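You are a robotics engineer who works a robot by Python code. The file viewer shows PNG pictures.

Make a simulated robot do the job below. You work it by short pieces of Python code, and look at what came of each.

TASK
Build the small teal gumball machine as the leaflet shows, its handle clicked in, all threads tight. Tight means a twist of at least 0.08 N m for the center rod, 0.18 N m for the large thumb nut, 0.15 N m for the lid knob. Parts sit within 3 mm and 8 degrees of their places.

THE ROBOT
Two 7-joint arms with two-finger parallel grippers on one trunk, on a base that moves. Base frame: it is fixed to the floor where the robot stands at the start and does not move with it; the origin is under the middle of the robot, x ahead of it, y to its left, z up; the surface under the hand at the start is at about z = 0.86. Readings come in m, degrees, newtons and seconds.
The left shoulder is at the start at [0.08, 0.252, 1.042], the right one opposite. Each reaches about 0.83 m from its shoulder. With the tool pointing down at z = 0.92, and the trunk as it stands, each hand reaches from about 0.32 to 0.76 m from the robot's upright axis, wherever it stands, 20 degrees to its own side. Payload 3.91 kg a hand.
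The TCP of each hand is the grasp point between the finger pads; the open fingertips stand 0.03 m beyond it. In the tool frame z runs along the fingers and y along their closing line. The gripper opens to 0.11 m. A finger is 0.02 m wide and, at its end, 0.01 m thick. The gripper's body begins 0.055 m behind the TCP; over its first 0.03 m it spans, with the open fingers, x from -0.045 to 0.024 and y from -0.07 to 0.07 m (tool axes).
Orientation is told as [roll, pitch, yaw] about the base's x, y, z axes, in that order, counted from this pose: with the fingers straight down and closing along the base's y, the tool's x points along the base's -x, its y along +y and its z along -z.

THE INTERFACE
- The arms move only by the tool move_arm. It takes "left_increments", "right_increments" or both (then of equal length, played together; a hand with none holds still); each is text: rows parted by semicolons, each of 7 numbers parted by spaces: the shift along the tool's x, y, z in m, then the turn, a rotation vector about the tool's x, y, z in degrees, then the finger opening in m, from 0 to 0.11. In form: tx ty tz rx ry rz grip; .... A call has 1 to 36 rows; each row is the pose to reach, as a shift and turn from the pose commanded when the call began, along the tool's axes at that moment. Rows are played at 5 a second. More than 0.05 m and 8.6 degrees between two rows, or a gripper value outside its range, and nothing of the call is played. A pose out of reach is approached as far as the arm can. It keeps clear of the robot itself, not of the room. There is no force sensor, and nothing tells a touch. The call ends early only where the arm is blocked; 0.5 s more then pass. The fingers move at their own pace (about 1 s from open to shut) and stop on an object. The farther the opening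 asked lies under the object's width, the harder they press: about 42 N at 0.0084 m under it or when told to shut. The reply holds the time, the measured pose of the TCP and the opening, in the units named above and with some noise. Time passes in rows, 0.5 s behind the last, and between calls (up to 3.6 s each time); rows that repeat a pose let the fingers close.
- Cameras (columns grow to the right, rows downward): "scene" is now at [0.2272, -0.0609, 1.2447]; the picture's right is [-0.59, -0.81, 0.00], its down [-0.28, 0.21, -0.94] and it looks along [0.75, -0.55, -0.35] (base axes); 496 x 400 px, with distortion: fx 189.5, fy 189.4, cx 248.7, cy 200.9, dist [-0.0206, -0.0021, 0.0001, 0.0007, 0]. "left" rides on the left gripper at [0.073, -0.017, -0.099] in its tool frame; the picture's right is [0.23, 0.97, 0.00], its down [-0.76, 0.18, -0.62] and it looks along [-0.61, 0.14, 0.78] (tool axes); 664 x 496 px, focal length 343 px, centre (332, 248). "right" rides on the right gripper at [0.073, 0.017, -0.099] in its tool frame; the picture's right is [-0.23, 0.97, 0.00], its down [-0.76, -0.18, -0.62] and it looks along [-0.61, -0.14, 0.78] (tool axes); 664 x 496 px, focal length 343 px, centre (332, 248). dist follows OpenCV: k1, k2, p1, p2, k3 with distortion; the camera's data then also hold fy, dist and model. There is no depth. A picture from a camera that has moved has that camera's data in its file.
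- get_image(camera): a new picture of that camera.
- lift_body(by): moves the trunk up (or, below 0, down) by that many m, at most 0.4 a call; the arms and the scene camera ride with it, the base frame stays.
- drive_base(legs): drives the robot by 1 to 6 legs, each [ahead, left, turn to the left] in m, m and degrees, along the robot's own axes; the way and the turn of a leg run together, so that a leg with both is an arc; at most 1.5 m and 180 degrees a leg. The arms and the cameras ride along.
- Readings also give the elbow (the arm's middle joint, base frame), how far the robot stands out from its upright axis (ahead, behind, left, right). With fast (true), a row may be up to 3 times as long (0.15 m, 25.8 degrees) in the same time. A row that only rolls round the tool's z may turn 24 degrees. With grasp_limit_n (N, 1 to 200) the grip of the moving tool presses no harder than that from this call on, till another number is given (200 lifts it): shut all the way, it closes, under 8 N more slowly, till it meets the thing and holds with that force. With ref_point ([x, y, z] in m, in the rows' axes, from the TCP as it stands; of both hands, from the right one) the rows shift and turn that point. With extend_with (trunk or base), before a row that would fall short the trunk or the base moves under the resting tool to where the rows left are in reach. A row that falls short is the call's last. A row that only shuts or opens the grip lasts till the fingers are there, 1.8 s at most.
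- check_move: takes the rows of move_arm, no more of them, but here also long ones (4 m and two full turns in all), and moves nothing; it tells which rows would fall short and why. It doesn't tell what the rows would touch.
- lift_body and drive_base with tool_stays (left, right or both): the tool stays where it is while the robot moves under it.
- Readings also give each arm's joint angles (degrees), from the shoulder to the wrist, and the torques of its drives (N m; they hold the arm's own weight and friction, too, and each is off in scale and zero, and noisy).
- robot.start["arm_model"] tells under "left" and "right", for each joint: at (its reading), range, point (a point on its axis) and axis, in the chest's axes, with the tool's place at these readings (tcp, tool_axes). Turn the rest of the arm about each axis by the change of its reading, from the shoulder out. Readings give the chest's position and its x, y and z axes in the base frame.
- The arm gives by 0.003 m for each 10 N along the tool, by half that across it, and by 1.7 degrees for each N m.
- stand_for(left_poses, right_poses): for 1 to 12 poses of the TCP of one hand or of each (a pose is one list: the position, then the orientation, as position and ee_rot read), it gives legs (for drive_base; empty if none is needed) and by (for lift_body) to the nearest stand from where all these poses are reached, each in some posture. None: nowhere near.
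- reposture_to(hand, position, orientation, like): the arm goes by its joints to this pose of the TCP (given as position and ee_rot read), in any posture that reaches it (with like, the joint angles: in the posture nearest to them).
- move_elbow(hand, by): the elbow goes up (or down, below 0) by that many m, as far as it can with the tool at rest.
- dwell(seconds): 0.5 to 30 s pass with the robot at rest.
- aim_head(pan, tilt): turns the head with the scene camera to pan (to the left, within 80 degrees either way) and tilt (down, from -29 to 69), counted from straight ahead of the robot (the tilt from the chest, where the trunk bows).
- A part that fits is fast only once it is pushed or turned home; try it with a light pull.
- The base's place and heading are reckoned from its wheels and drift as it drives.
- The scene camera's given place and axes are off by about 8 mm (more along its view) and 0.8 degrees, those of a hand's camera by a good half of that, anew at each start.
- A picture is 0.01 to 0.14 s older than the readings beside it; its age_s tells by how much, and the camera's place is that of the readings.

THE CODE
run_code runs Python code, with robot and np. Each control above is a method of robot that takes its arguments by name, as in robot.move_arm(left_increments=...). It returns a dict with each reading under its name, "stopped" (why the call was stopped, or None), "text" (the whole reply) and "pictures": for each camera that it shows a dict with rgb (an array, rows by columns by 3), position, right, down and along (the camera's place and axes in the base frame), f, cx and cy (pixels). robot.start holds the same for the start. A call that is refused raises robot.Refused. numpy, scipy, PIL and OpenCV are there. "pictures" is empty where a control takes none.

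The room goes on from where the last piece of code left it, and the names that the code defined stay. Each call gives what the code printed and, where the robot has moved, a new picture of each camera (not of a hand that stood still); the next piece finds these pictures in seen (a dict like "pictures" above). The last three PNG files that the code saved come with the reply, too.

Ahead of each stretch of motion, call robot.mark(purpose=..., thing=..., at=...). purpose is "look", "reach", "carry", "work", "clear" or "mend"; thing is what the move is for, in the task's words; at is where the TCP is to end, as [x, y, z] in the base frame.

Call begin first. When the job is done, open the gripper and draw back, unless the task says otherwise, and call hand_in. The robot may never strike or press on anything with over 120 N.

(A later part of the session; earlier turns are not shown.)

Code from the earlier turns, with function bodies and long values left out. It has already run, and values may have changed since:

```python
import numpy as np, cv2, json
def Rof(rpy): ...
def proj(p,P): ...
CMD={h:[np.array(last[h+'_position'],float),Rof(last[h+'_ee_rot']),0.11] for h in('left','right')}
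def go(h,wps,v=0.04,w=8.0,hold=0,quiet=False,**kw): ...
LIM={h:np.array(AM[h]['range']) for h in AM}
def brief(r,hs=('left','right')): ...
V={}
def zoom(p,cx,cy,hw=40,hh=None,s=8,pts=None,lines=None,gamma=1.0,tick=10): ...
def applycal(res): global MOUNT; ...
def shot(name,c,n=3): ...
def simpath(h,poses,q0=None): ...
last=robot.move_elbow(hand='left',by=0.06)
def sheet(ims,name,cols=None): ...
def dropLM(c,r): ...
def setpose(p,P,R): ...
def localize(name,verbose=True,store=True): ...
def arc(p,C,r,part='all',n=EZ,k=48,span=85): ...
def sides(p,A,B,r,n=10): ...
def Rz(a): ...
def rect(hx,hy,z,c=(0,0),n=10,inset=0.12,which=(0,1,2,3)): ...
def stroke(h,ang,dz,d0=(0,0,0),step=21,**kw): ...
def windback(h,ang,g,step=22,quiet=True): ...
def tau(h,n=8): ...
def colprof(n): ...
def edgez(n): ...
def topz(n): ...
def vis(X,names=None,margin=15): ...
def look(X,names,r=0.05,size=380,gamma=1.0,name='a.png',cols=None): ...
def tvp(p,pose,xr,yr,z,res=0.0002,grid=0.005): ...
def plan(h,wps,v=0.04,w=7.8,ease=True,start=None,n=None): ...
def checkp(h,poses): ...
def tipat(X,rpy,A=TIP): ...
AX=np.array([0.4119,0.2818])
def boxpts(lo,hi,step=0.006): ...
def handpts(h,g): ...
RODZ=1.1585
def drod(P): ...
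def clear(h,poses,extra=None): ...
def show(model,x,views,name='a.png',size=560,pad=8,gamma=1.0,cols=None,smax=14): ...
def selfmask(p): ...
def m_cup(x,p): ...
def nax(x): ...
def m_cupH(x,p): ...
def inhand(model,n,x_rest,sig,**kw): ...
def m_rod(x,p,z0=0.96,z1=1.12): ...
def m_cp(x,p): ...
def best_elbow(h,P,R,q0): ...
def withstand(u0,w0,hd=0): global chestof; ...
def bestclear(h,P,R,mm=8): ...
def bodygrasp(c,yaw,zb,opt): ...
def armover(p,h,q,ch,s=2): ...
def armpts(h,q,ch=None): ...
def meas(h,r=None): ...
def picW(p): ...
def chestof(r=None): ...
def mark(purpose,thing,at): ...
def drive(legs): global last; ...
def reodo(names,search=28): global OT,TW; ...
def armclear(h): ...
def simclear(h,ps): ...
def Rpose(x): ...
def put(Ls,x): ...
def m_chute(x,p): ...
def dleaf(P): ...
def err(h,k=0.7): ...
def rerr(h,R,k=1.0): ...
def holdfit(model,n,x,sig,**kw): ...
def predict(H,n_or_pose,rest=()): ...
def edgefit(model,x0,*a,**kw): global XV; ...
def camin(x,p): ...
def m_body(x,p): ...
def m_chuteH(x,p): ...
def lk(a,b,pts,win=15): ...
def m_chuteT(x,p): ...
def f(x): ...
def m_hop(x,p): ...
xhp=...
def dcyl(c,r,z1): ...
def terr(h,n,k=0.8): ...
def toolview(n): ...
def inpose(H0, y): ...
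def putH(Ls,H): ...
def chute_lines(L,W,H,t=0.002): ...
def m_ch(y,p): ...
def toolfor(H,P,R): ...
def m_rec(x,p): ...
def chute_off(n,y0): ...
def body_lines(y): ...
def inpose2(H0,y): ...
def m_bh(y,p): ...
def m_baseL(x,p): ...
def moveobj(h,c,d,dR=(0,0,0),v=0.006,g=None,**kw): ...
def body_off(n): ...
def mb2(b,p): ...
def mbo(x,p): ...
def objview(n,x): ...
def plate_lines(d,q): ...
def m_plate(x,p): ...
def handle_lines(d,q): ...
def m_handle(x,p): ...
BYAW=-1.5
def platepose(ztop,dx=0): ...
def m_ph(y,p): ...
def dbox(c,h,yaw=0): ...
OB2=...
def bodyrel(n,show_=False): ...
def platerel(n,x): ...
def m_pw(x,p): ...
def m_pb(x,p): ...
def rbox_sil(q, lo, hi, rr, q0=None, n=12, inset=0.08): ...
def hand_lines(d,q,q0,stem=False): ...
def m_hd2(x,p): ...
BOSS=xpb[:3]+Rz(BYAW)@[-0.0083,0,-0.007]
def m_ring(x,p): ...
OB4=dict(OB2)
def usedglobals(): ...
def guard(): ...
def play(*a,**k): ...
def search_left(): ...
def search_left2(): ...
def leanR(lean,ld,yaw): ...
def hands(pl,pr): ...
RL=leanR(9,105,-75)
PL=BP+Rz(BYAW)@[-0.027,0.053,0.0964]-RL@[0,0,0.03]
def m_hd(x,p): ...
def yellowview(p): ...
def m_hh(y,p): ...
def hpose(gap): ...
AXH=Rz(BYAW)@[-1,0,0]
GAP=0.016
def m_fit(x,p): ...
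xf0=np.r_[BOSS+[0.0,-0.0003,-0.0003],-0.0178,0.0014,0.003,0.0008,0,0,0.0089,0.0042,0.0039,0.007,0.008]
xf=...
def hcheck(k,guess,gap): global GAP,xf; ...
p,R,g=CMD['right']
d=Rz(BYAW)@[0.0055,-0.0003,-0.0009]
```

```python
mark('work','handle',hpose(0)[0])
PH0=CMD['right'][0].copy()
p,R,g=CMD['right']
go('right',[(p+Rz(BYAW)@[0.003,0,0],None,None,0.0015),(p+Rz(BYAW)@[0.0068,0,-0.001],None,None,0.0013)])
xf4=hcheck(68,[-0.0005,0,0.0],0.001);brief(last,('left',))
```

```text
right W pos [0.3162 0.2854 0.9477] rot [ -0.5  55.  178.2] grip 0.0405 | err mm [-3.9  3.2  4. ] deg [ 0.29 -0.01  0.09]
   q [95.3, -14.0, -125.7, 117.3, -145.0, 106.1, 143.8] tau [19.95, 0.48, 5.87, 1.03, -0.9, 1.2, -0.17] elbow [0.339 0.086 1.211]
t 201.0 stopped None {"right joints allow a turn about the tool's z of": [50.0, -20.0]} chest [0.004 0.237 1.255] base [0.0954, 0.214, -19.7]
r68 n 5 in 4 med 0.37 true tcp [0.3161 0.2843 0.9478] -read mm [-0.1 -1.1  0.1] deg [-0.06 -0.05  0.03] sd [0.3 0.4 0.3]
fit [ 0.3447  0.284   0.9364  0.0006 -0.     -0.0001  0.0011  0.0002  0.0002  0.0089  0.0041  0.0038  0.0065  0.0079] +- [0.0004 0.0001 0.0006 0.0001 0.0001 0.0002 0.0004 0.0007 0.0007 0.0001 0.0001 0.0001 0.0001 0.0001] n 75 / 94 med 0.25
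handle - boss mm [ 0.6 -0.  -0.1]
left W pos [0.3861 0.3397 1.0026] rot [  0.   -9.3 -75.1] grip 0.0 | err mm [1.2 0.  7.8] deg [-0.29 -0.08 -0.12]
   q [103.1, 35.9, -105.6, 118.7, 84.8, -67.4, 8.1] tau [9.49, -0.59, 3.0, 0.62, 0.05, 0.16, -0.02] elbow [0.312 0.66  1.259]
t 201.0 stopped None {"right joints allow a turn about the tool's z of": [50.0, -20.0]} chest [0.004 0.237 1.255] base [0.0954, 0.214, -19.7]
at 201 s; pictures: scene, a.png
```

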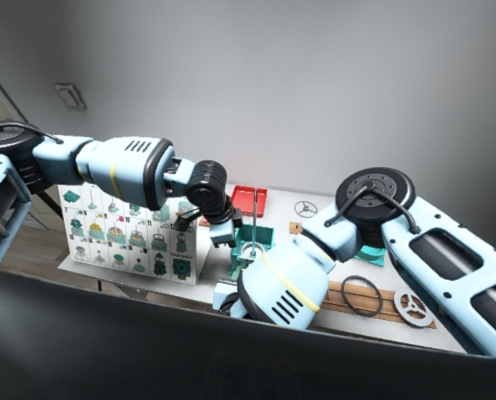

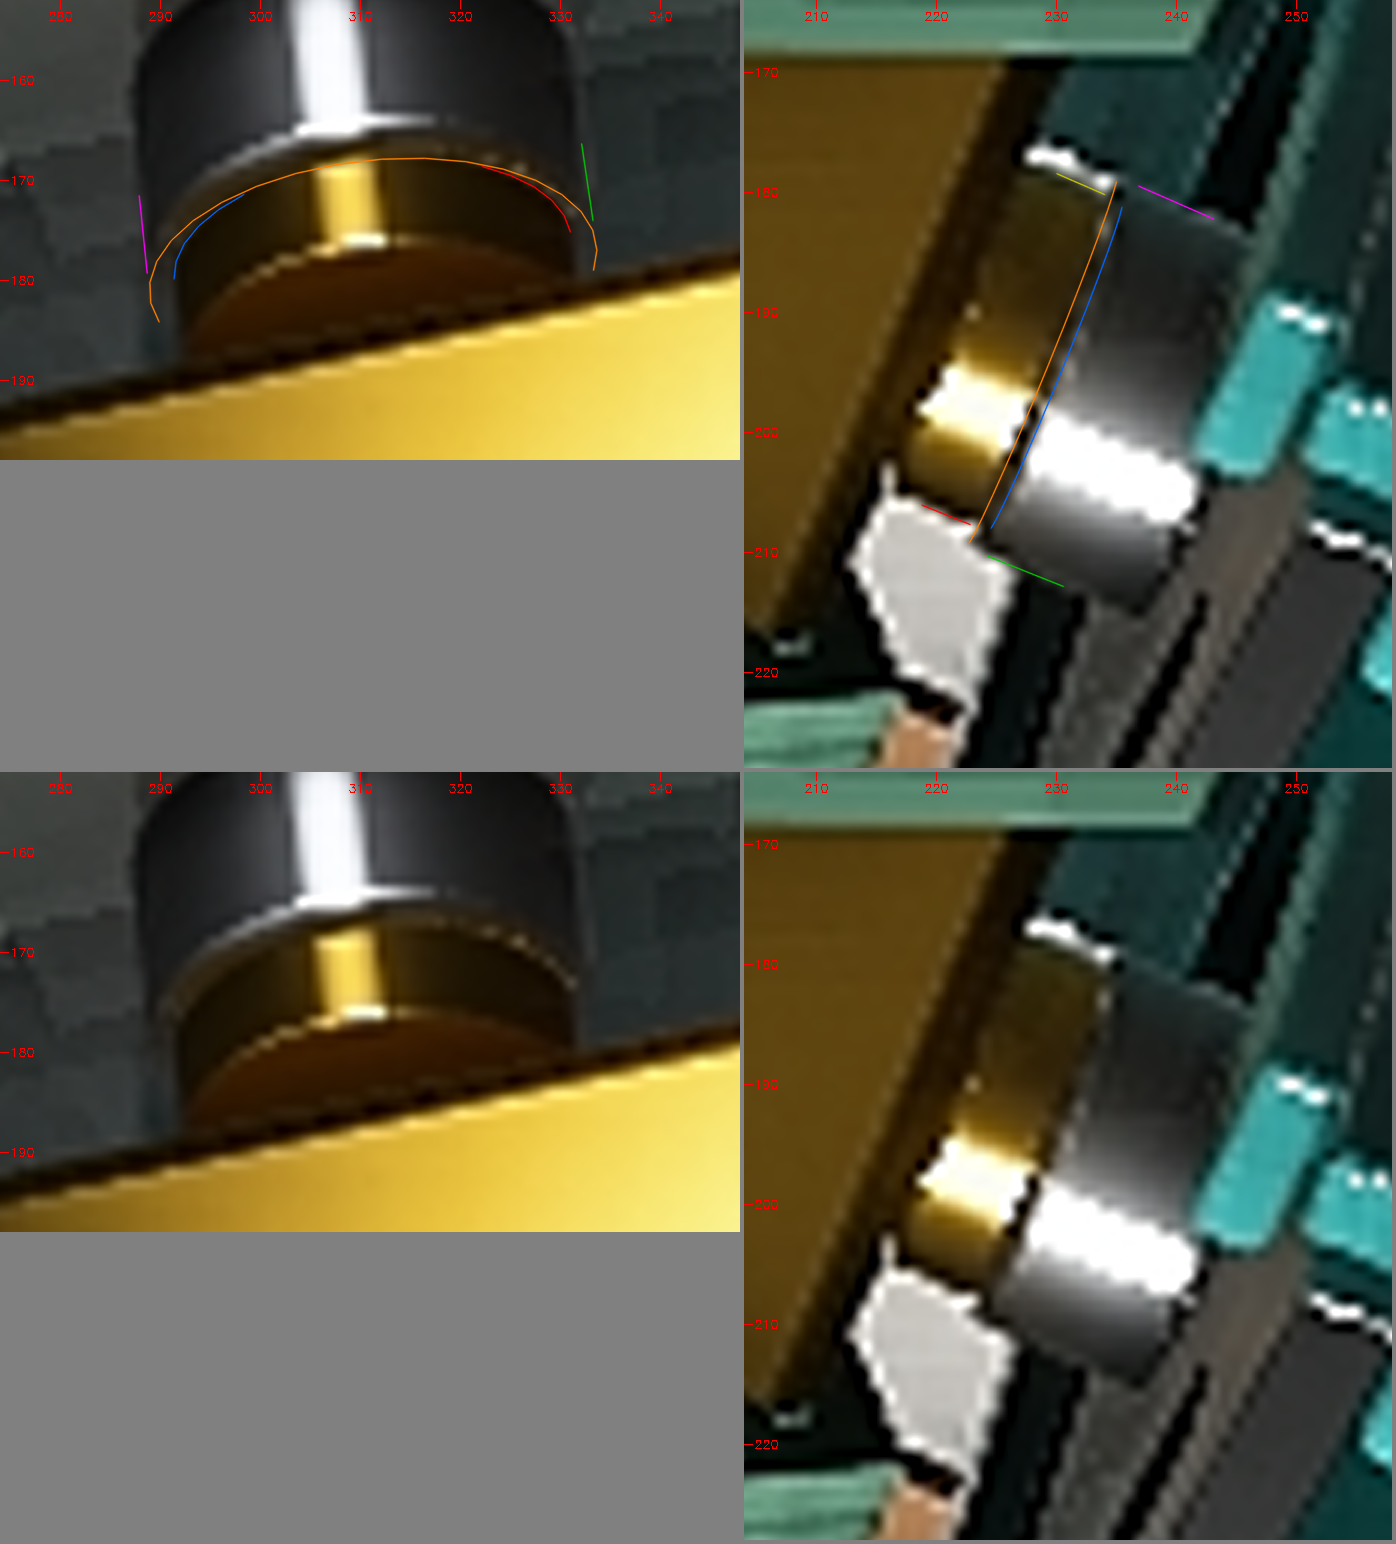

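```python
p,R,g=CMD['right']
go('right',[(p+Rz(BYAW)@[-0.004,0,0.001],None,None,0.002),(p+Rz(BYAW)@[-0.0065,0,0.0013],None,None,0.0012)])
shot('r69','right');shot('l69','left');localize('r69',store=False)
sheet([zoom(V[n],312,170,45,40,7) for n in('r68','r69')]+[zoom(V[n],232,195,35,35,9) for n in('l68','l69')],'a.png',2)
```

```text
right W pos [0.3155 0.2833 0.9479] rot [ -0.5  55.1 178. ] grip 0.0405 | err mm [1.9 0.9 2.9] deg [ 0.28 -0.11 -0.11]
   q [95.2, -14.0, -125.7, 117.7, -145.1, 106.6, 144.0] tau [16.81, -1.65, 5.93, 4.48, -0.22, 0.73, 0.01] elbow [0.339 0.086 1.211]
t 202.5 stopped None {"right joints allow a turn about the tool's z of": [40.0, -20.0]} chest [0.007 0.237 1.254] base [0.0955, 0.2139, -19.7]
r69 n 4 in 3 med 0.48 true tcp [0.315  0.2832 0.9483] -read mm [-0.5 -0.1  0.4] deg [-0.03 -0.03  0.13] sd [0.4 0.5 0.3]
at 203 s; pictures: scene, a.png
```

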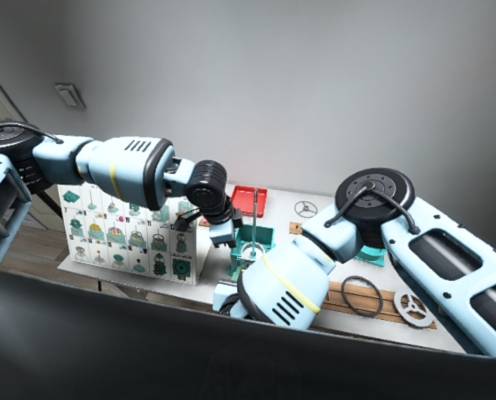

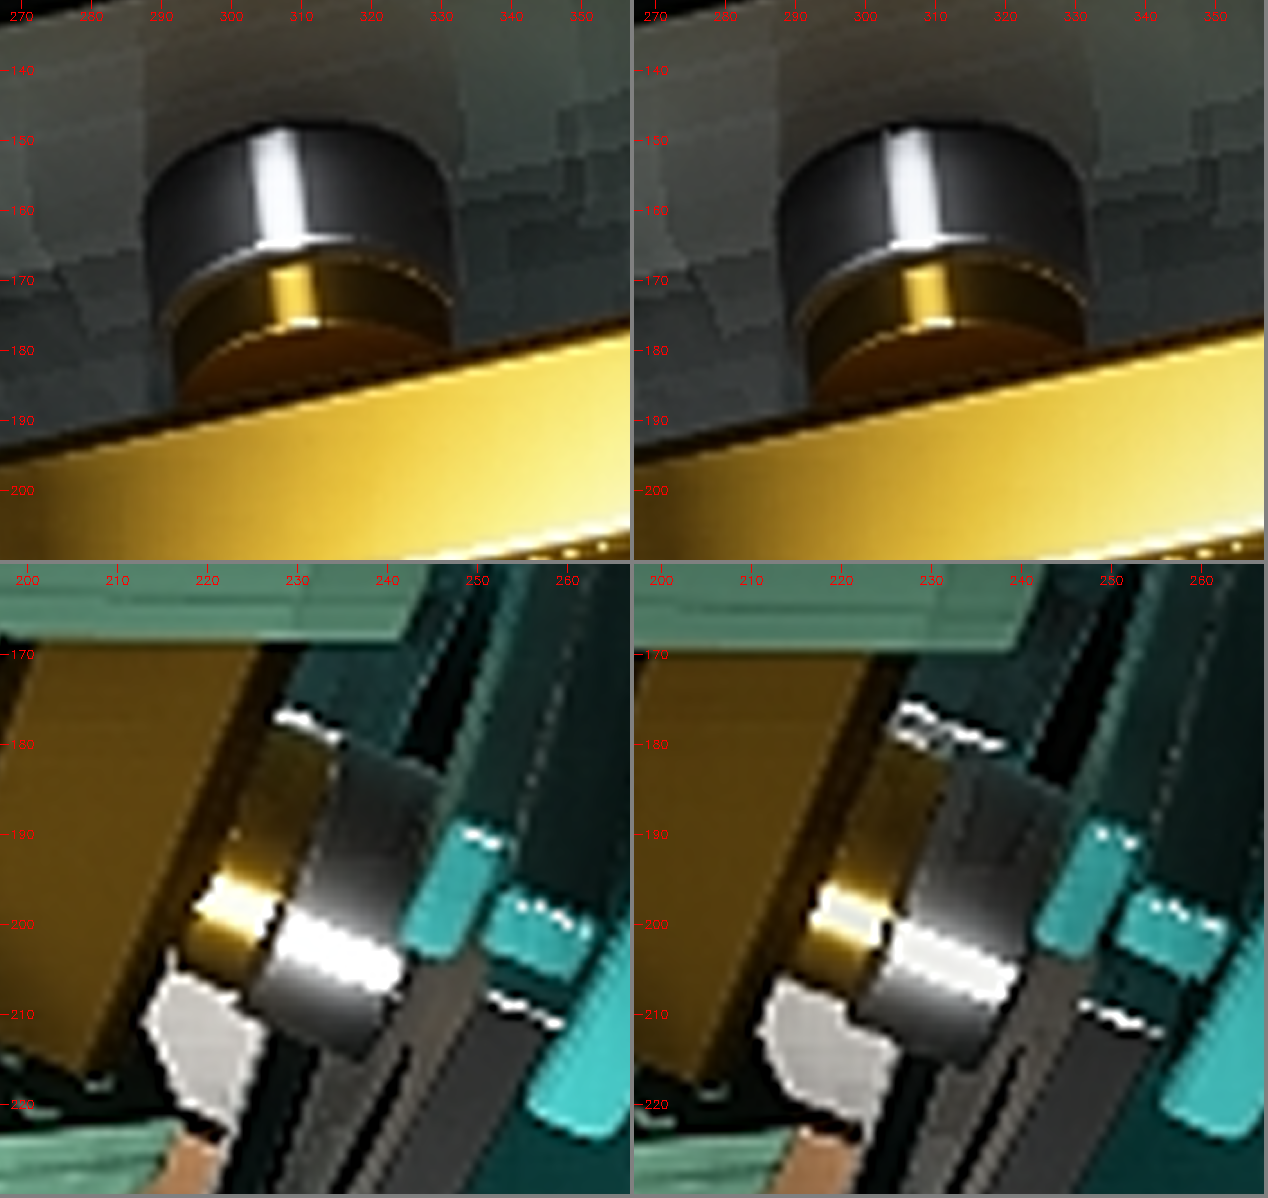

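```python
print(xhp)
HPc=np.array([0.5175,-0.079,0.89]);vv=vis(HPc);print([(float(a),b,c) for a,b,c in vv])
look(HPc,[b for a,b,c in vv[:9]],r=0.1,size=600,name='a.png',cols=3);
```

```text
[  0.5176  -0.0757   0.86    -0.      -0.     -13.5759   0.0567   0.056    0.0491   0.0443   0.0345   0.0105   0.0584   0.0049]
[(0.18, 'r22', 80), (0.24, 'r21', 68), (0.27, 'r33', 13), (0.28, 'r34', 37), (0.37, 'pr', 26), (0.41, 'r3', 36), (0.41, 'r4', 36), (0.41, 'r5', 36), (0.44, 'r28', 54), (0.45, 'r6', 33), (0.47, 'r2', 31), (0.51, 'r1', 29), (0.55, 'r12', 50), (0.58, 'r0', 22), (0.61, 'l52', 47), (0.61, 'l56', 47), (0.61, 'l57', 47), (0.61, 'l58', 47), (0.61, 'l59', 47), (0.61, 'l60', 47), (0.79, 'l27', 59)]
at 203 s; pictures: a.png
```

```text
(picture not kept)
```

```python
def hop_lines(d,q,q0=None):
    Ro,Ri,Rl,zt,zl,zf,a,rh,zp=d;q0=q if q0 is None else q0;P={'position':q};c=lambda z:np.array([0,0,z])
    el=np.degrees(np.arctan2(q0[2]-zt,np.hypot(q0[0],q0[1])));D=np.hypot(q0[0],q0[1])
    o=[arc(P,c(zt),Ro,k=60),arc(P,c(zt),Ri,'far',span=80,k=60),arc(P,c(zl),Rl,'far',span=65,k=60),arc(P,c(zl),Ri,'far',span=55,k=60)]
    if el>25:o+=[arc(P,c(zf),Rl,'far',span=55,k=60)]
    if D>0.08:o+=[arc(P,c(zf),Ro,'near',span=40,k=60)]
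    if el>38:o+=[arc(P,c(zf),rh,k=16)]
    face=[q0[1]>a,q0[0]<-a,q0[1]<-a,q0[0]>a]
    for i in range(4):
        if face[i]:o+=rect(a,a,zf,n=12,inset=0.05,which=(i,))+(rect(a,a,zp,n=12,inset=0.05,which=(i,)) if el<50 else [])
    return o
def multiview(lines,pose0,d0,dsig,vs,offs,psig=(0.003,0.003,1e-4,0.01,0.01,2),**kw):
    nd=len(d0);ps=[dict(V[n],idx=i) if isinstance(n,str) else dict(n,idx=i) for i,n in enumerate(vs)];X0=np.r_[pose0,d0,np.zeros(3*len(vs))]
    def m(x,p):
        y=x[:6].copy();i=6+nd+3*p['idx'];y[:3]+=x[i:i+3];return put(lines(x[6:6+nd],Rpose(y).T@(p['position']-y[:3]),Rpose(X0).T@(p['position']-X0[:3])),y)
    x=X0.copy()
    if 'init' in kw:x[6+nd:]=np.ravel(kw.pop('init'))
    size=kw.pop('size',600);cols=kw.pop('cols',3)
    x=edgefit(m,x,ps,np.r_[psig,dsig,np.ravel([[o,o,min(o,0.0007)] for o in offs])],verbose=False,**kw)
    print('pose',x[:6],'dims',x[6:6+nd],'\noffs mm',(x[6+nd:].reshape(-1,3)*1e3).round(1).tolist());show(m,x,ps,cols=cols,size=size);return x[:6],x[6:6+nd],x[6+nd:].reshape(-1,3)
vs=['r3','pr','r21','r28','r34','r33','l56']
d0=[0.0578,0.0545,0.049,0.0445,0.0345,0.0105,0.0584,0.005,0.006]
ini=[[0,0.0033,0]]*4+[[0,0,0]]*3
XHP,DHP,of_=multiview(hop_lines,[0.5176,-0.079,0.86,0,0,-13.6],d0,[0.001]*9,vs,[0.002]*4+[0.0005,0.0007,0.0015],init=ini,search=(3,2.5,2,1.5))
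```

```text
Traceback (most recent call last):
  File "code145", line 19, in multiview
    x=edgefit(m,x,ps,np.r_[psig,dsig,np.ravel([[o,o,min(o,0.0007)] for o in offs])],verbose=False,**kw)
  File "code79", line 6, in edgefit
    try:return _edgefit(model,x0,*a,**kw)
               ~~~~~~~~^^^^^^^^^^^^^^^^^^
  File "code59", line 33, in edgefit
    r=f(x);J=np.array([(f(x+sig[j]*1e-3*np.eye(len(x))[j])-r)/1e-3 for j in range(len(x))]).T;e=r[:-len(x)]*0.6
  File "code59", line 31, in f
    def f(x):return np.r_[((np.vstack([L for Ls in pr(x) for L in Ls])-T)*N).sum(1)[OK]/0.6,(x-x0)/sig]
                            ~~~~~~~~~~~~~~~~~~~~~~~~~~~~~~~~~~~~~~~~~~^~
ValueError: operands could not be broadcast together with shapes (1309,2) (1321,2)
at 203 s; pictures: none, as the robot has not moved
```

```python
def hop_lines(d,q,q0=None):
    Ro,Ri,Rl,zt,zl,zf,a,rh,zp=d;q0=q if q0 is None else q0;P={'position':q};c=lambda z:np.array([0,0,z])
    el=np.degrees(np.arctan2(q0[2]-0.0445,np.hypot(q0[0],q0[1])));D=np.hypot(q0[0],q0[1])
    o=[arc(P,c(zt),Ro,k=60),arc(P,c(zt),Ri,'far',span=80,k=60),arc(P,c(zl),Rl,'far',span=65,k=60),arc(P,c(zl),Ri,'far',span=55,k=60)]
    if el>25:o+=[arc(P,c(zf),Rl,'far',span=55,k=60)]
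    if D>0.08:o+=[arc(P,c(zf),Ro,'near',span=40,k=60)]
    if el>38:o+=[arc(P,c(zf),rh,k=16)]
    face=[q0[1]>0.0584,q0[0]<-0.0584,q0[1]<-0.0584,q0[0]>0.0584]
    for i in range(4):
        if face[i]:o+=rect(a,a,zf,n=12,inset=0.05,which=(i,))+(rect(a,a,zp,n=12,inset=0.05,which=(i,)) if el<50 else [])
    return o
XHP,DHP,of_=multiview(hop_lines,[0.5176,-0.079,0.86,0,0,-13.6],d0,[0.001]*9,vs,[0.002]*4+[0.0005,0.0007,0.0015],init=ini,search=(3,2.5,2,1.5))
```

```text
pose [  0.5168  -0.0784   0.86    -0.0041  -0.0008 -13.3741] dims [0.0567 0.0564 0.0491 0.0444 0.0348 0.0109 0.0584 0.0049 0.0057] 
offs mm [[0.9, 3.1, 0.2], [-0.2, 2.3, 0.3], [0.5, 1.8, 0.0], [1.4, 2.3, 0.7], [-0.7, -0.3, 1.2], [1.1, 1.2, -3.5], [-0.5, -0.7, -0.0]]
at 203 s; pictures: a.png
```

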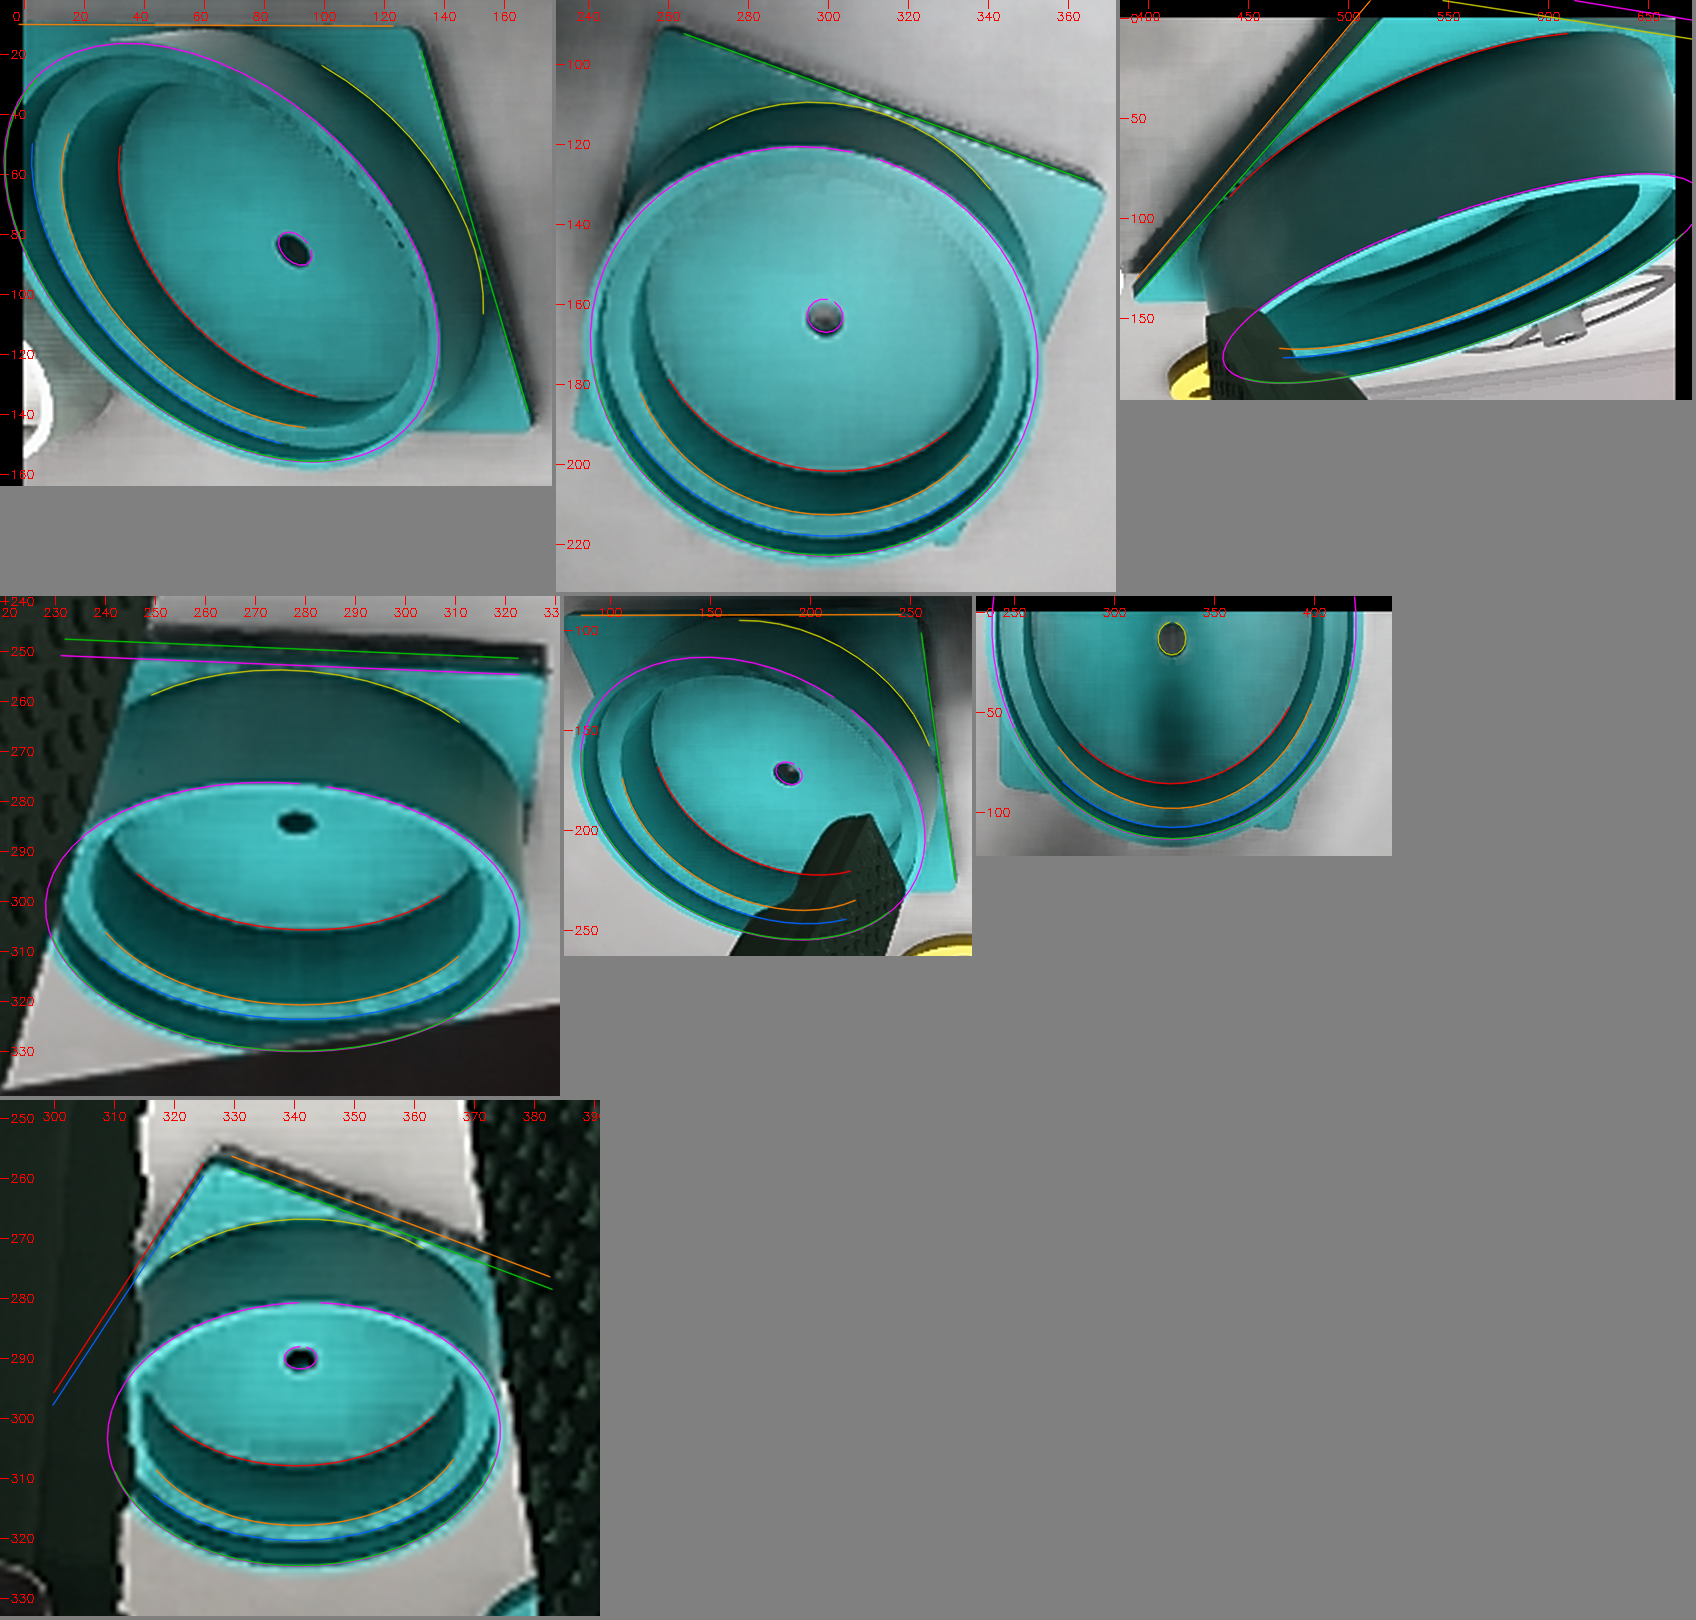

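```python
def hop_lines(d,q,q0=None):
    Ro,Ri,Rl,zt,zl,zf,a,rh,zp,Rb=d;q0=q if q0 is None else q0;P={'position':q};c=lambda z:np.array([0,0,z])
    el=np.degrees(np.arctan2(q0[2]-0.0445,np.hypot(q0[0],q0[1])));D=np.hypot(q0[0],q0[1])
    o=[arc(P,c(zt),Ro,k=60),arc(P,c(zt),Ri,'far',span=80,k=60),arc(P,c(zl),Rl,'far',span=65,k=60),arc(P,c(zl),Ri,'far',span=55,k=60)]
    if el>25:o+=[arc(P,c(zf),Rl,'far',span=55,k=60)]
    if D>0.08:o+=[arc(P,c(zf),Rb,'near',span=40,k=60)]
    if el>38:o+=[arc(P,c(zf),rh,k=16)]
    face=[q0[1]>0.0584,q0[0]<-0.0584,q0[1]<-0.0584,q0[0]>0.0584]
    for i in range(4):
        if face[i]:o+=rect(a,a,zf,n=12,inset=0.05,which=(i,))+(rect(a,a,zp,n=12,inset=0.05,which=(i,)) if el<50 else [])
    return o
d0=[0.0595,0.056,0.0491,0.0445,0.0348,0.0109,0.0584,0.0049,0.0057,0.057]
vs=['r3','pr','r21','r28','r34','l56']
XHP,DHP,of_=multiview(hop_lines,XHP,d0,[0.001]*10,vs,[0.002]*4+[0.0005,0.0015],init=of_[[0,1,2,3,4,6]],search=(2,2,1.5,1.5))
sheet([zoom(V['r21'],540,95,125,95,6),zoom(V['r22'],550,130,115,130,4)],'b.png')
```

```text
pose [  0.5171  -0.0794   0.86    -0.0058   0.0014 -13.4415] dims [0.058  0.0551 0.0481 0.0448 0.0349 0.0109 0.0593 0.0048 0.0055 0.0581] 
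offs mm [[1.0, 3.0, 0.3], [0.6, 3.1, 0.6], [1.7, 4.0, -0.3], [1.0, 2.6, 1.1], [-0.8, -0.5, 1.2], [-0.4, -0.9, -0.2]]
at 203 s; pictures: a.png, b.png
```

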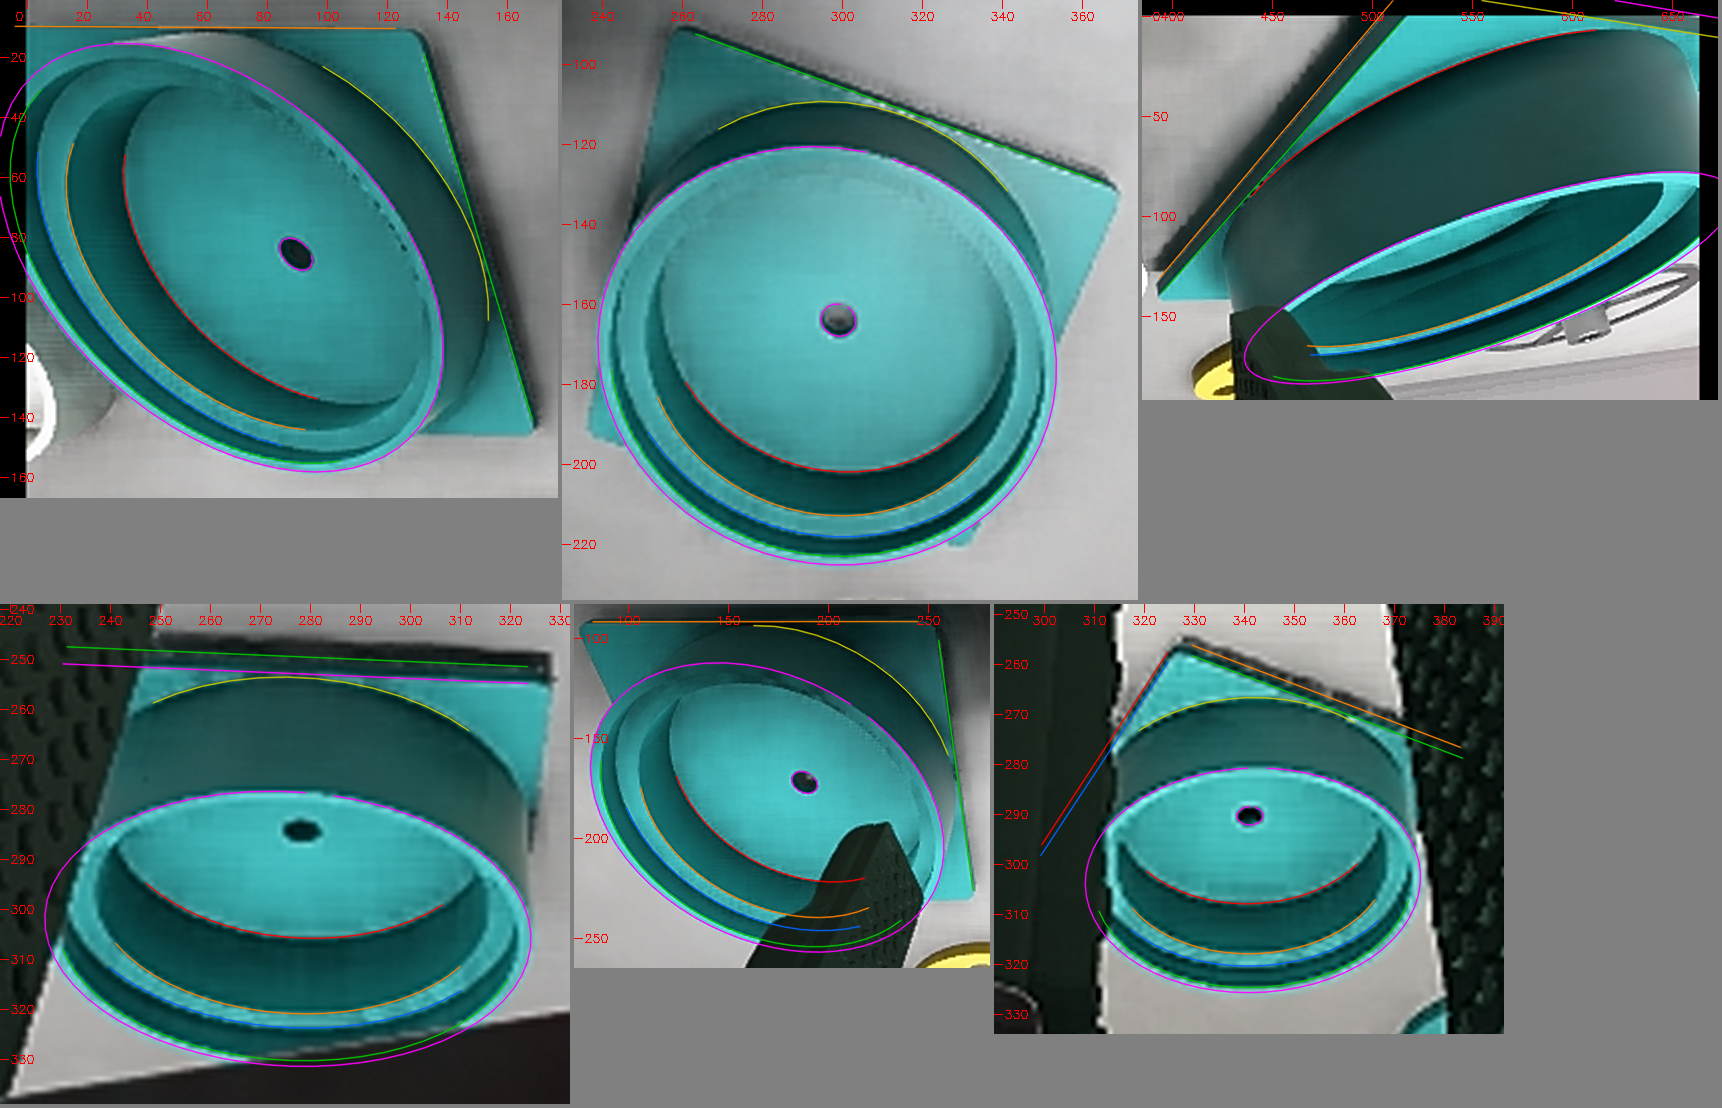

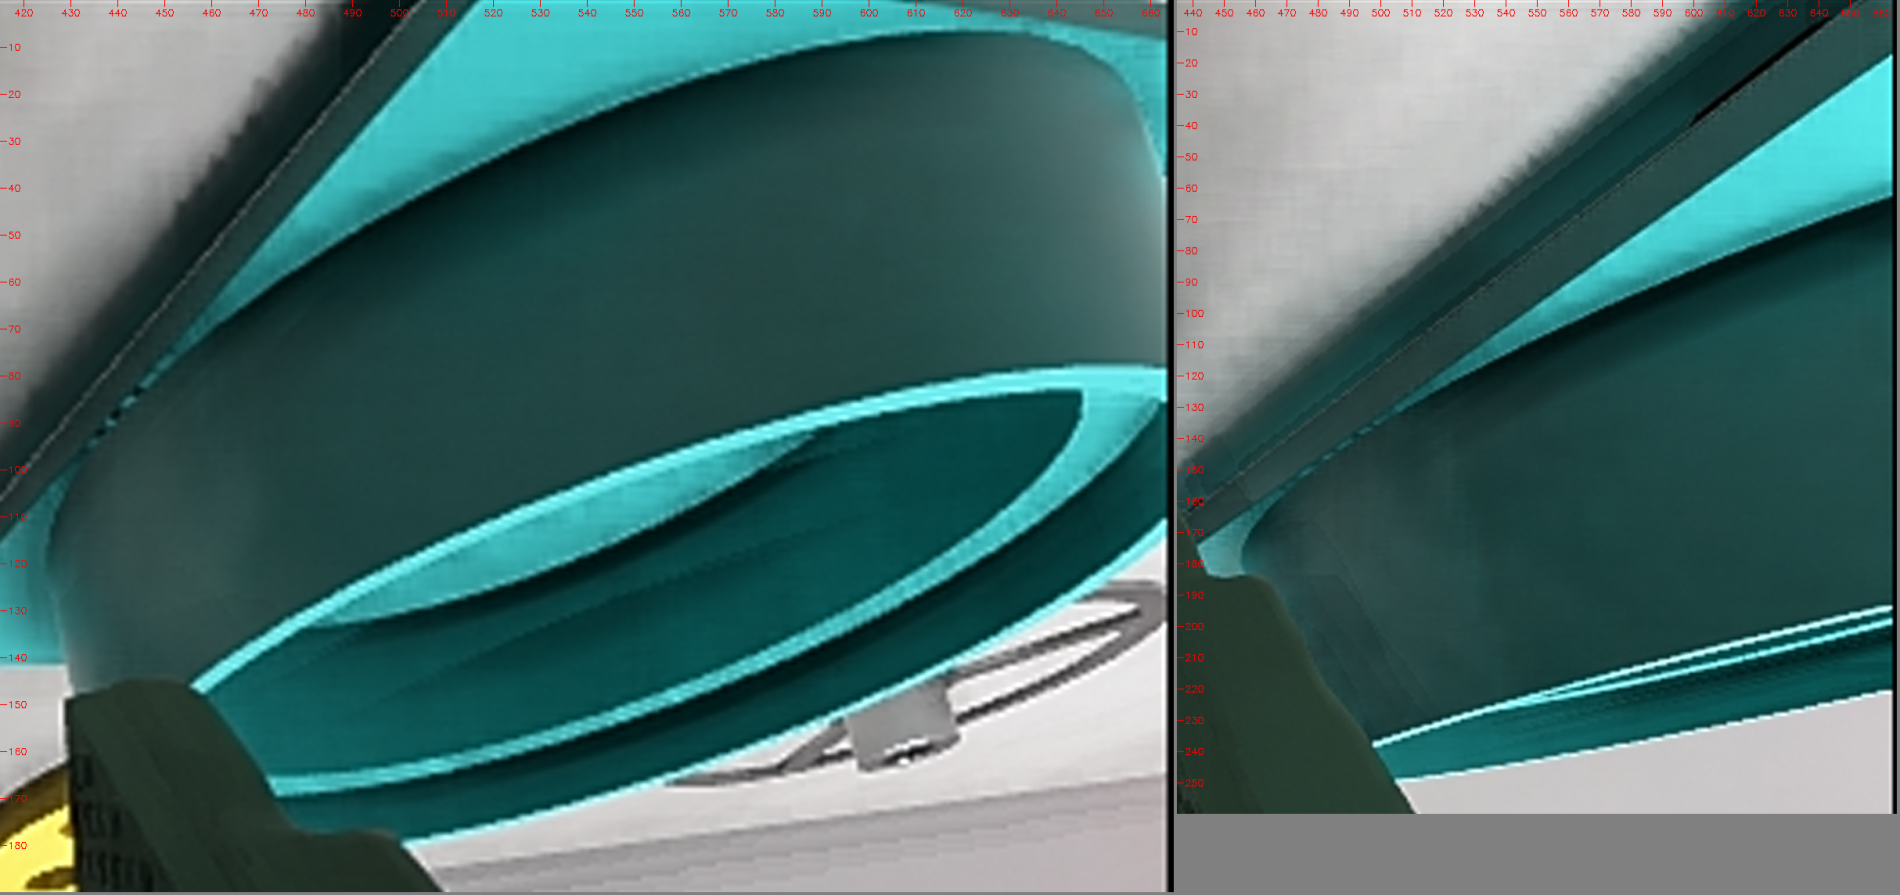

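```python
def hopgrasp(C,psi,side=-1,th=35,zlow=0.0135):
    R=Rof((0,th,psi));e=Rz(psi)@[1,0,0];ey=R[:,1]
    corner=np.array([C[0],C[1],C[2]+zlow])-side*0.0518*ey+0.0005*e
    return corner-R@[-0.01,0,0.03],R
ZHOP=0.875+0.0964-0.0055
def tryhop(psi,side):
    P,R=hopgrasp(XHP[:3],psi,side);H=(R.T@(XHP[:3]-P),R.T@Rz(XHP[5]))
    Pa,Ra=toolfor(H,[*AX,RODZ+0.008],Rz(BYAW));Pb,_=toolfor(H,[*AX,ZHOP],Rz(BYAW))
    p,R_,g=CMD['right']
    ps=plan('right',[(p+[-0.03,0,0.02],None,0.05),((0.33,0.12,1.03),(0,35,190),0.04),(P+[0,0,0.06],R,0.03),(P,R,0.03),(P+[0,0,0.1],R,0.01),(Pa+[0.03,-0.17,0.01],Ra,None),(Pa,Ra,None),(Pb,Ra,None)],v=0.04)
    o=simpath('right',ps);Q=np.array([a[0] for a in o]);m=np.minimum(Q-LIM['right'][:,0],LIM['right'][:,1]-Q)
    print(psi,side,'P',P.round(3),'err',max(a[1] for a in o).round(3),'margin',m[6:].min(0).round(0),'qend',Q[-1].round(0));clear('right',[(Pb,Ra,0.03)],{'body':OB2['body']});checkp('right',ps)
for psi in(200,225,250):
    for side in(-1,1):tryhop(psi,side)
```

```text
200 -1 P [ 0.526 -0.131  0.904] err 0.029 margin [17. 33.  0.  0. 20. 45. 60.] qend [ 125.   10. -133.  119. -133.   41.  103.]
right clearances {'rod-finger': (0.0148, 0), 'body-finger': (0.0079, 0), 'rod-body': (0.0175, 0)}
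right 36 rows: right hand would fall short: row 5, 6, 7, 8, 9 (row 5: joint 4 at its end (1 is at the shoulder); short by 0.014 m and 2.0 degrees; another posture of the arm reaches the last pose; with extend_with the robot looks for a place from which the rows are in reach)
200 1 P [ 0.49  -0.034  0.904] err 0.028 margin [13. 11.  0.  0. 15. 46. 52.] qend [ 132.  -12. -132.  117. -129.   41.  120.]
right clearances {'rod-finger': (0.0148, 0), 'body-finger': (0.0079, 0), 'rod-body': (0.0175, 0), 'rod-cam': (0.0018, 0)}
right 33 rows: right hand would fall short: row 5, 6, 7, 8, 27, 28, 29, 30, 31, 32, 33 (row 5: joint 4 at its end (1 is at the shoulder); short by 0.017 m and 2.0 degrees; another posture of the arm reaches the last pose; with extend_with the robot looks for a place from which the rows are in reach)
225 -1 P [ 0.547 -0.123  0.904] err 0.029 margin [25. 31.  0.  0. 20. 48. 64.] qend [ 125.   12. -136.  111. -123.   20.   67.]
right clearances {'rod-finger': (0.0148, 0), 'body-finger': (0.0079, 0), 'rod-body': (0.0175, 0)}
right 36 rows: right hand would fall short: row 5, 6, 7, 8, 9 (row 5: joint 4 at its end (1 is at the shoulder); short by 0.015 m and 2.0 degrees; another posture of the arm reaches the last pose; with extend_with the robot looks for a place from which the rows are in reach)
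225 1 P [ 0.474 -0.049  0.904] err 0.029 margin [16. 25.  0.  0. 18. 50. 66.] qend [ 125.    3. -130.  121. -137.   32.   92.]
right clearances {'rod-finger': (0.0148, 0), 'body-finger': (0.0079, 0), 'rod-body': (0.0175, 0), 'rod-cam': (0.0018, 0)}
right 33 rows: right hand would fall short: row 5, 6, 7, 8, 9, 28, 29, 30, 31, 32, 33 (row 5: joint 4 at its end (1 is at the shoulder); short by 0.017 m and 2.0 degrees; another posture of the arm reaches the last pose; with extend_with the robot looks for a place from which the rows are in reach)
250 -1 P [ 0.563 -0.106  0.904] err 0.029 margin [37. 39.  0.  0. 21. 50. 67.] qend [ 117.   16. -128.   99.  -61.   22.  -20.]
right clearances {'rod-finger': (0.0148, 0), 'body-finger': (0.0079, 0), 'rod-body': (0.0175, 0)}
right 36 rows: right hand would fall short: row 5, 6, 7, 8, 9 (row 5: joint 4 at its end (1 is at the shoulder); short by 0.016 m and 2.0 degrees; another posture of the arm reaches the last pose; with extend_with the robot looks for a place from which the rows are in reach)
250 1 P [ 0.465 -0.071  0.904] err 0.029 margin [26. 16.  0.  0. 18. 49. 66.] qend [ 139.   -7. -147.  119.  -62.  -11.    3.]
right clearances {'rod-finger': (0.0148, 0), 'body-finger': (0.0079, 0), 'rod-body': (0.0175, 0), 'rod-cam': (0.0018, 0)}
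right 35 rows: right hand would fall short: row 5, 6, 7, 8, 9, 10, 11, 12, 13 (row 5: joint 4 at its end (1 is at the shoulder); short by 0.016 m and 2.0 degrees; another posture of the arm reaches the last pose; with extend_with the robot looks for a place from which the rows are in reach)
at 203 s; pictures: scene
```

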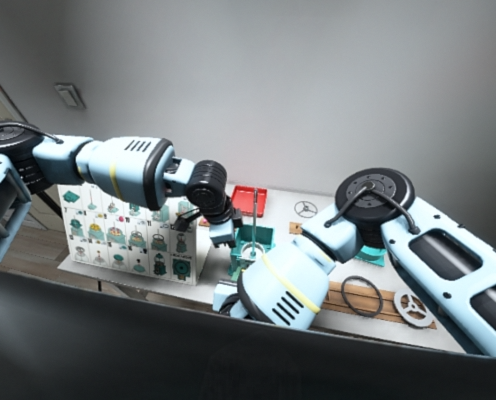

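```python
Php,Rhp=hopgrasp(XHP[:3],210,-1);HO0=(Rhp.T@(XHP[:3]-Php),Rhp.T@Rz(XHP[5]))
Pa,Ra=toolfor(HO0,[*AX,RODZ+0.008],Rz(BYAW));Pb,_=toolfor(HO0,[*AX,ZHOP],Rz(BYAW))
p,R_,g=CMD['right']
OB4['handle']=dbox((0.335,0.283,0.9376),(0.009,0.021,0.008));OB4['hop']=dcyl(XHP[:2],0.084,0.905)
st=(p+[0.001,0,0],R_,0.056)
pp=plan('right',[(p+[-0.008,0,0.03],(0,50,179),0.056,0.012),((0.335,0.17,1.0),(0,25,184),0.05),((0.42,0.02,1.0),(0,25,198),0.04),(Php+[0,0,0.05],Rhp,0.032)],v=0.04,start=st)
clear('right',pp,OB4);checkp('right',pp)
full=pp+plan('right',[(Php,Rhp,None),(Php+[0,0,0.1],Rhp,0.01),(Pa+[0.03,-0.17,0.01],Ra,None),(Pa,Ra,None),(Pb,Ra,None)],start=pp[-1]);checkp('right',full)
o=simpath('right',full);Q=np.array([a[0] for a in o]);print(Q[::4].round(0),LIM['right'].T)
PLv=np.array([0.39,0.41,1.26]);RLv=Rof((0,-20,-85))
pl=plan('left',[(PL-RL@[0,0,0.012],RL,0.0,0.006),(PL-RL@[0,0,0.2],RL,0.03,0.035),(PLv,RLv,0.06)],v=0.03)
clear('left',pl,OB2);simclear('left',pl);checkp('left',pl);hands(pl,pp)
cv_=dict(V['l69']);setpose(cv_,PLv+RLv@MOUNT['left'][0],RLv@MOUNT['left'][1]);print(proj(cv_,[[*AX,RODZ],[*AX,RODZ+0.05],[*AX,0.97],[AX[0]+0.06,AX[1]-0.06,RODZ+0.05]]))
```

```text
right clearances {'body-finger': (0.0007, 5), 'base-finger': (0.0297, 0), 'hop-finger': (0.0185, 16), 'boss-finger': (0.0166, 3), 'chute-finger': (0.0127, 0), 'handle-finger': (0.0057, 0)}
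right 17 rows: every row is in reach
right 39 rows: every row is in reach
[[  96.  -14. -125.  119. -144.  107.  143.]
 [ 103.    4. -116.  131. -134.   94.  132.]
 [ 112.   38. -121.  136. -127.   68.   96.]
 [ 117.   59. -131.  122. -121.   44.   55.]
 [ 115.   61. -136.   97.  -89.   22.    5.]
 [ 120.   63. -136.  100.  -87.   27.    4.]
 [ 135.   60. -132.  114.  -88.   40.   16.]
 [ 144.   50. -122.  118.  -76.   49.   22.]
 [ 144.   24. -118.  116.  -83.   43.   49.]
 [ 130.   16. -128.  119. -118.   36.   78.]] [[ -66.  -23. -147.    2. -164. -115. -172.]
 [ 170.  147.  147.  144.  164.  115.  172.]]
left clearances {'body-finger': (0.0, 0), 'rod-body': (0.0234, 0), 'leaf-body': (0.027, 0), 'rod-wrist': (0.0309, 0)}
left sim min leaf/rod [0.047 0.033] end [0.215 0.233] q [123.  51. -84. 113. 120. -87. -19.] elbow [0.24 0.73 1.34]
left 12 rows: every row is in reach
hand to hand 0.031 2
[[324.0043 224.6279]
 [318.3864 279.8492]
 [338.2062  85.0323]
 [362.912  318.8868]]
at 203 s; pictures: scene
```

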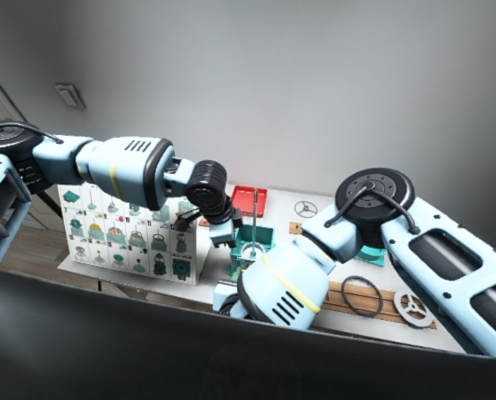

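```python
pp=plan('right',[(p+[-0.012,0,0.028],(0,50,179),0.056,0.012),((0.305,0.2,0.995),(0,32,182),0.05),((0.335,0.12,1.0),(0,22,188),0.045),((0.43,0.0,1.0),(0,25,200),0.04),(Php+[0,0,0.05],Rhp,0.032)],v=0.04,start=st)
clear('right',pp,OB4);r_=checkp('right',pp)
PLv=np.array([0.39,0.415,1.265]);RLv=Rof((0,-28,-85))
pl=plan('left',[(PL-RL@[0,0,0.012],RL,0.0,0.006),(PL-RL@[0,0,0.2],RL,0.0,0.035),(PLv,RLv,0.10)],v=0.025)
clear('left',pl,OB2);simclear('left',pl);r2_=checkp('left',pl);d_=hands(pl,pp)
Qc=min(OB4['body'](np.vstack(list(handpts('right',c).values()))@b.T+a).min() for a,b,c in pp)
if Qc>0.005 and d_>0.02 and 'every row' in r_['text'] and 'every row' in r2_['text']:
    mark('clear','handle',p+[-0.012,0,0.028])
    play(right=[st],quiet=True);print(last['right_grip_width'])
    play(left=pl[:4],right=pp[:4],quiet=True);shot('r70','right',1);shot('l70','left',1)
    mark('reach','hopper',Php)
    play(left=pl[4:],right=pp[4:])
    shot('r71','right');shot('l71','left');localize('l71',store=False);dropLM(XHP[:2],0.09);localize('r71',store=False)
    sheet([V['r70']['rgb'],V['l70']['rgb']],'a.png')
```

```text
right clearances {'body-finger': (0.0069, 0), 'base-finger': (0.0294, 0), 'hop-finger': (0.0185, 16), 'boss-finger': (0.0177, 0), 'chute-finger': (0.0124, 0), 'handle-finger': (0.0057, 0)}
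right 17 rows: every row is in reach
left clearances {'body-finger': (0.0, 0), 'rod-body': (0.0234, 0), 'leaf-body': (0.027, 0), 'rod-wrist': (0.0309, 0)}
left sim min leaf/rod [0.047 0.033] end [0.213 0.245] q [120.  56. -82. 114. 122. -82. -22.] elbow [0.22 0.75 1.33]
left 13 rows: every row is in reach
hand to hand 0.034 0
0.0558
left W pos [0.3911 0.4141 1.2629] rot [ -0.1 -28.2 -84.8] grip 0.0993 | err mm [ 1.1 -0.9 -2.1] deg [-0.21  0.07  0.14]
   q [119.3, 55.5, -81.0, 113.8, 121.8, -81.7, -21.6] tau [12.87, -2.3, 7.45, -2.13, 0.23, 0.37, 0.02] elbow [0.227 0.744 1.327]
right W pos [ 0.5329 -0.1284  0.9557] rot [  -0.4   35.3 -150.4] grip 0.0316 | err mm [-1.9  0.6  1.9] deg [ 0.43 -0.1  -0.19]
   q [105.7, 64.9, -122.7, 97.9, -94.3, 27.4, 5.3] tau [20.7, -1.21, 7.34, 1.97, -0.11, -0.66, 0.0] elbow [ 0.196 -0.307  1.253]
t 208.9 stopped None {"left joints allow a turn about the tool's z of": [160.0, -220.0], "right joints allow a turn about the tool's z of": [160.0, -170.0]} chest [0.007 0.237 1.254] base [0.0954, 0.2139, -19.7]
l71 n 45 in 34 med 0.48 true tcp [0.3912 0.4144 1.2637] -read mm [0.1 0.4 0.8] deg [-0.1 -0.1 -0. ] sd [0.7 0.6 0.7]
r71 few landmarks 2
at 209 s; pictures: scene, right, left, a.png
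```

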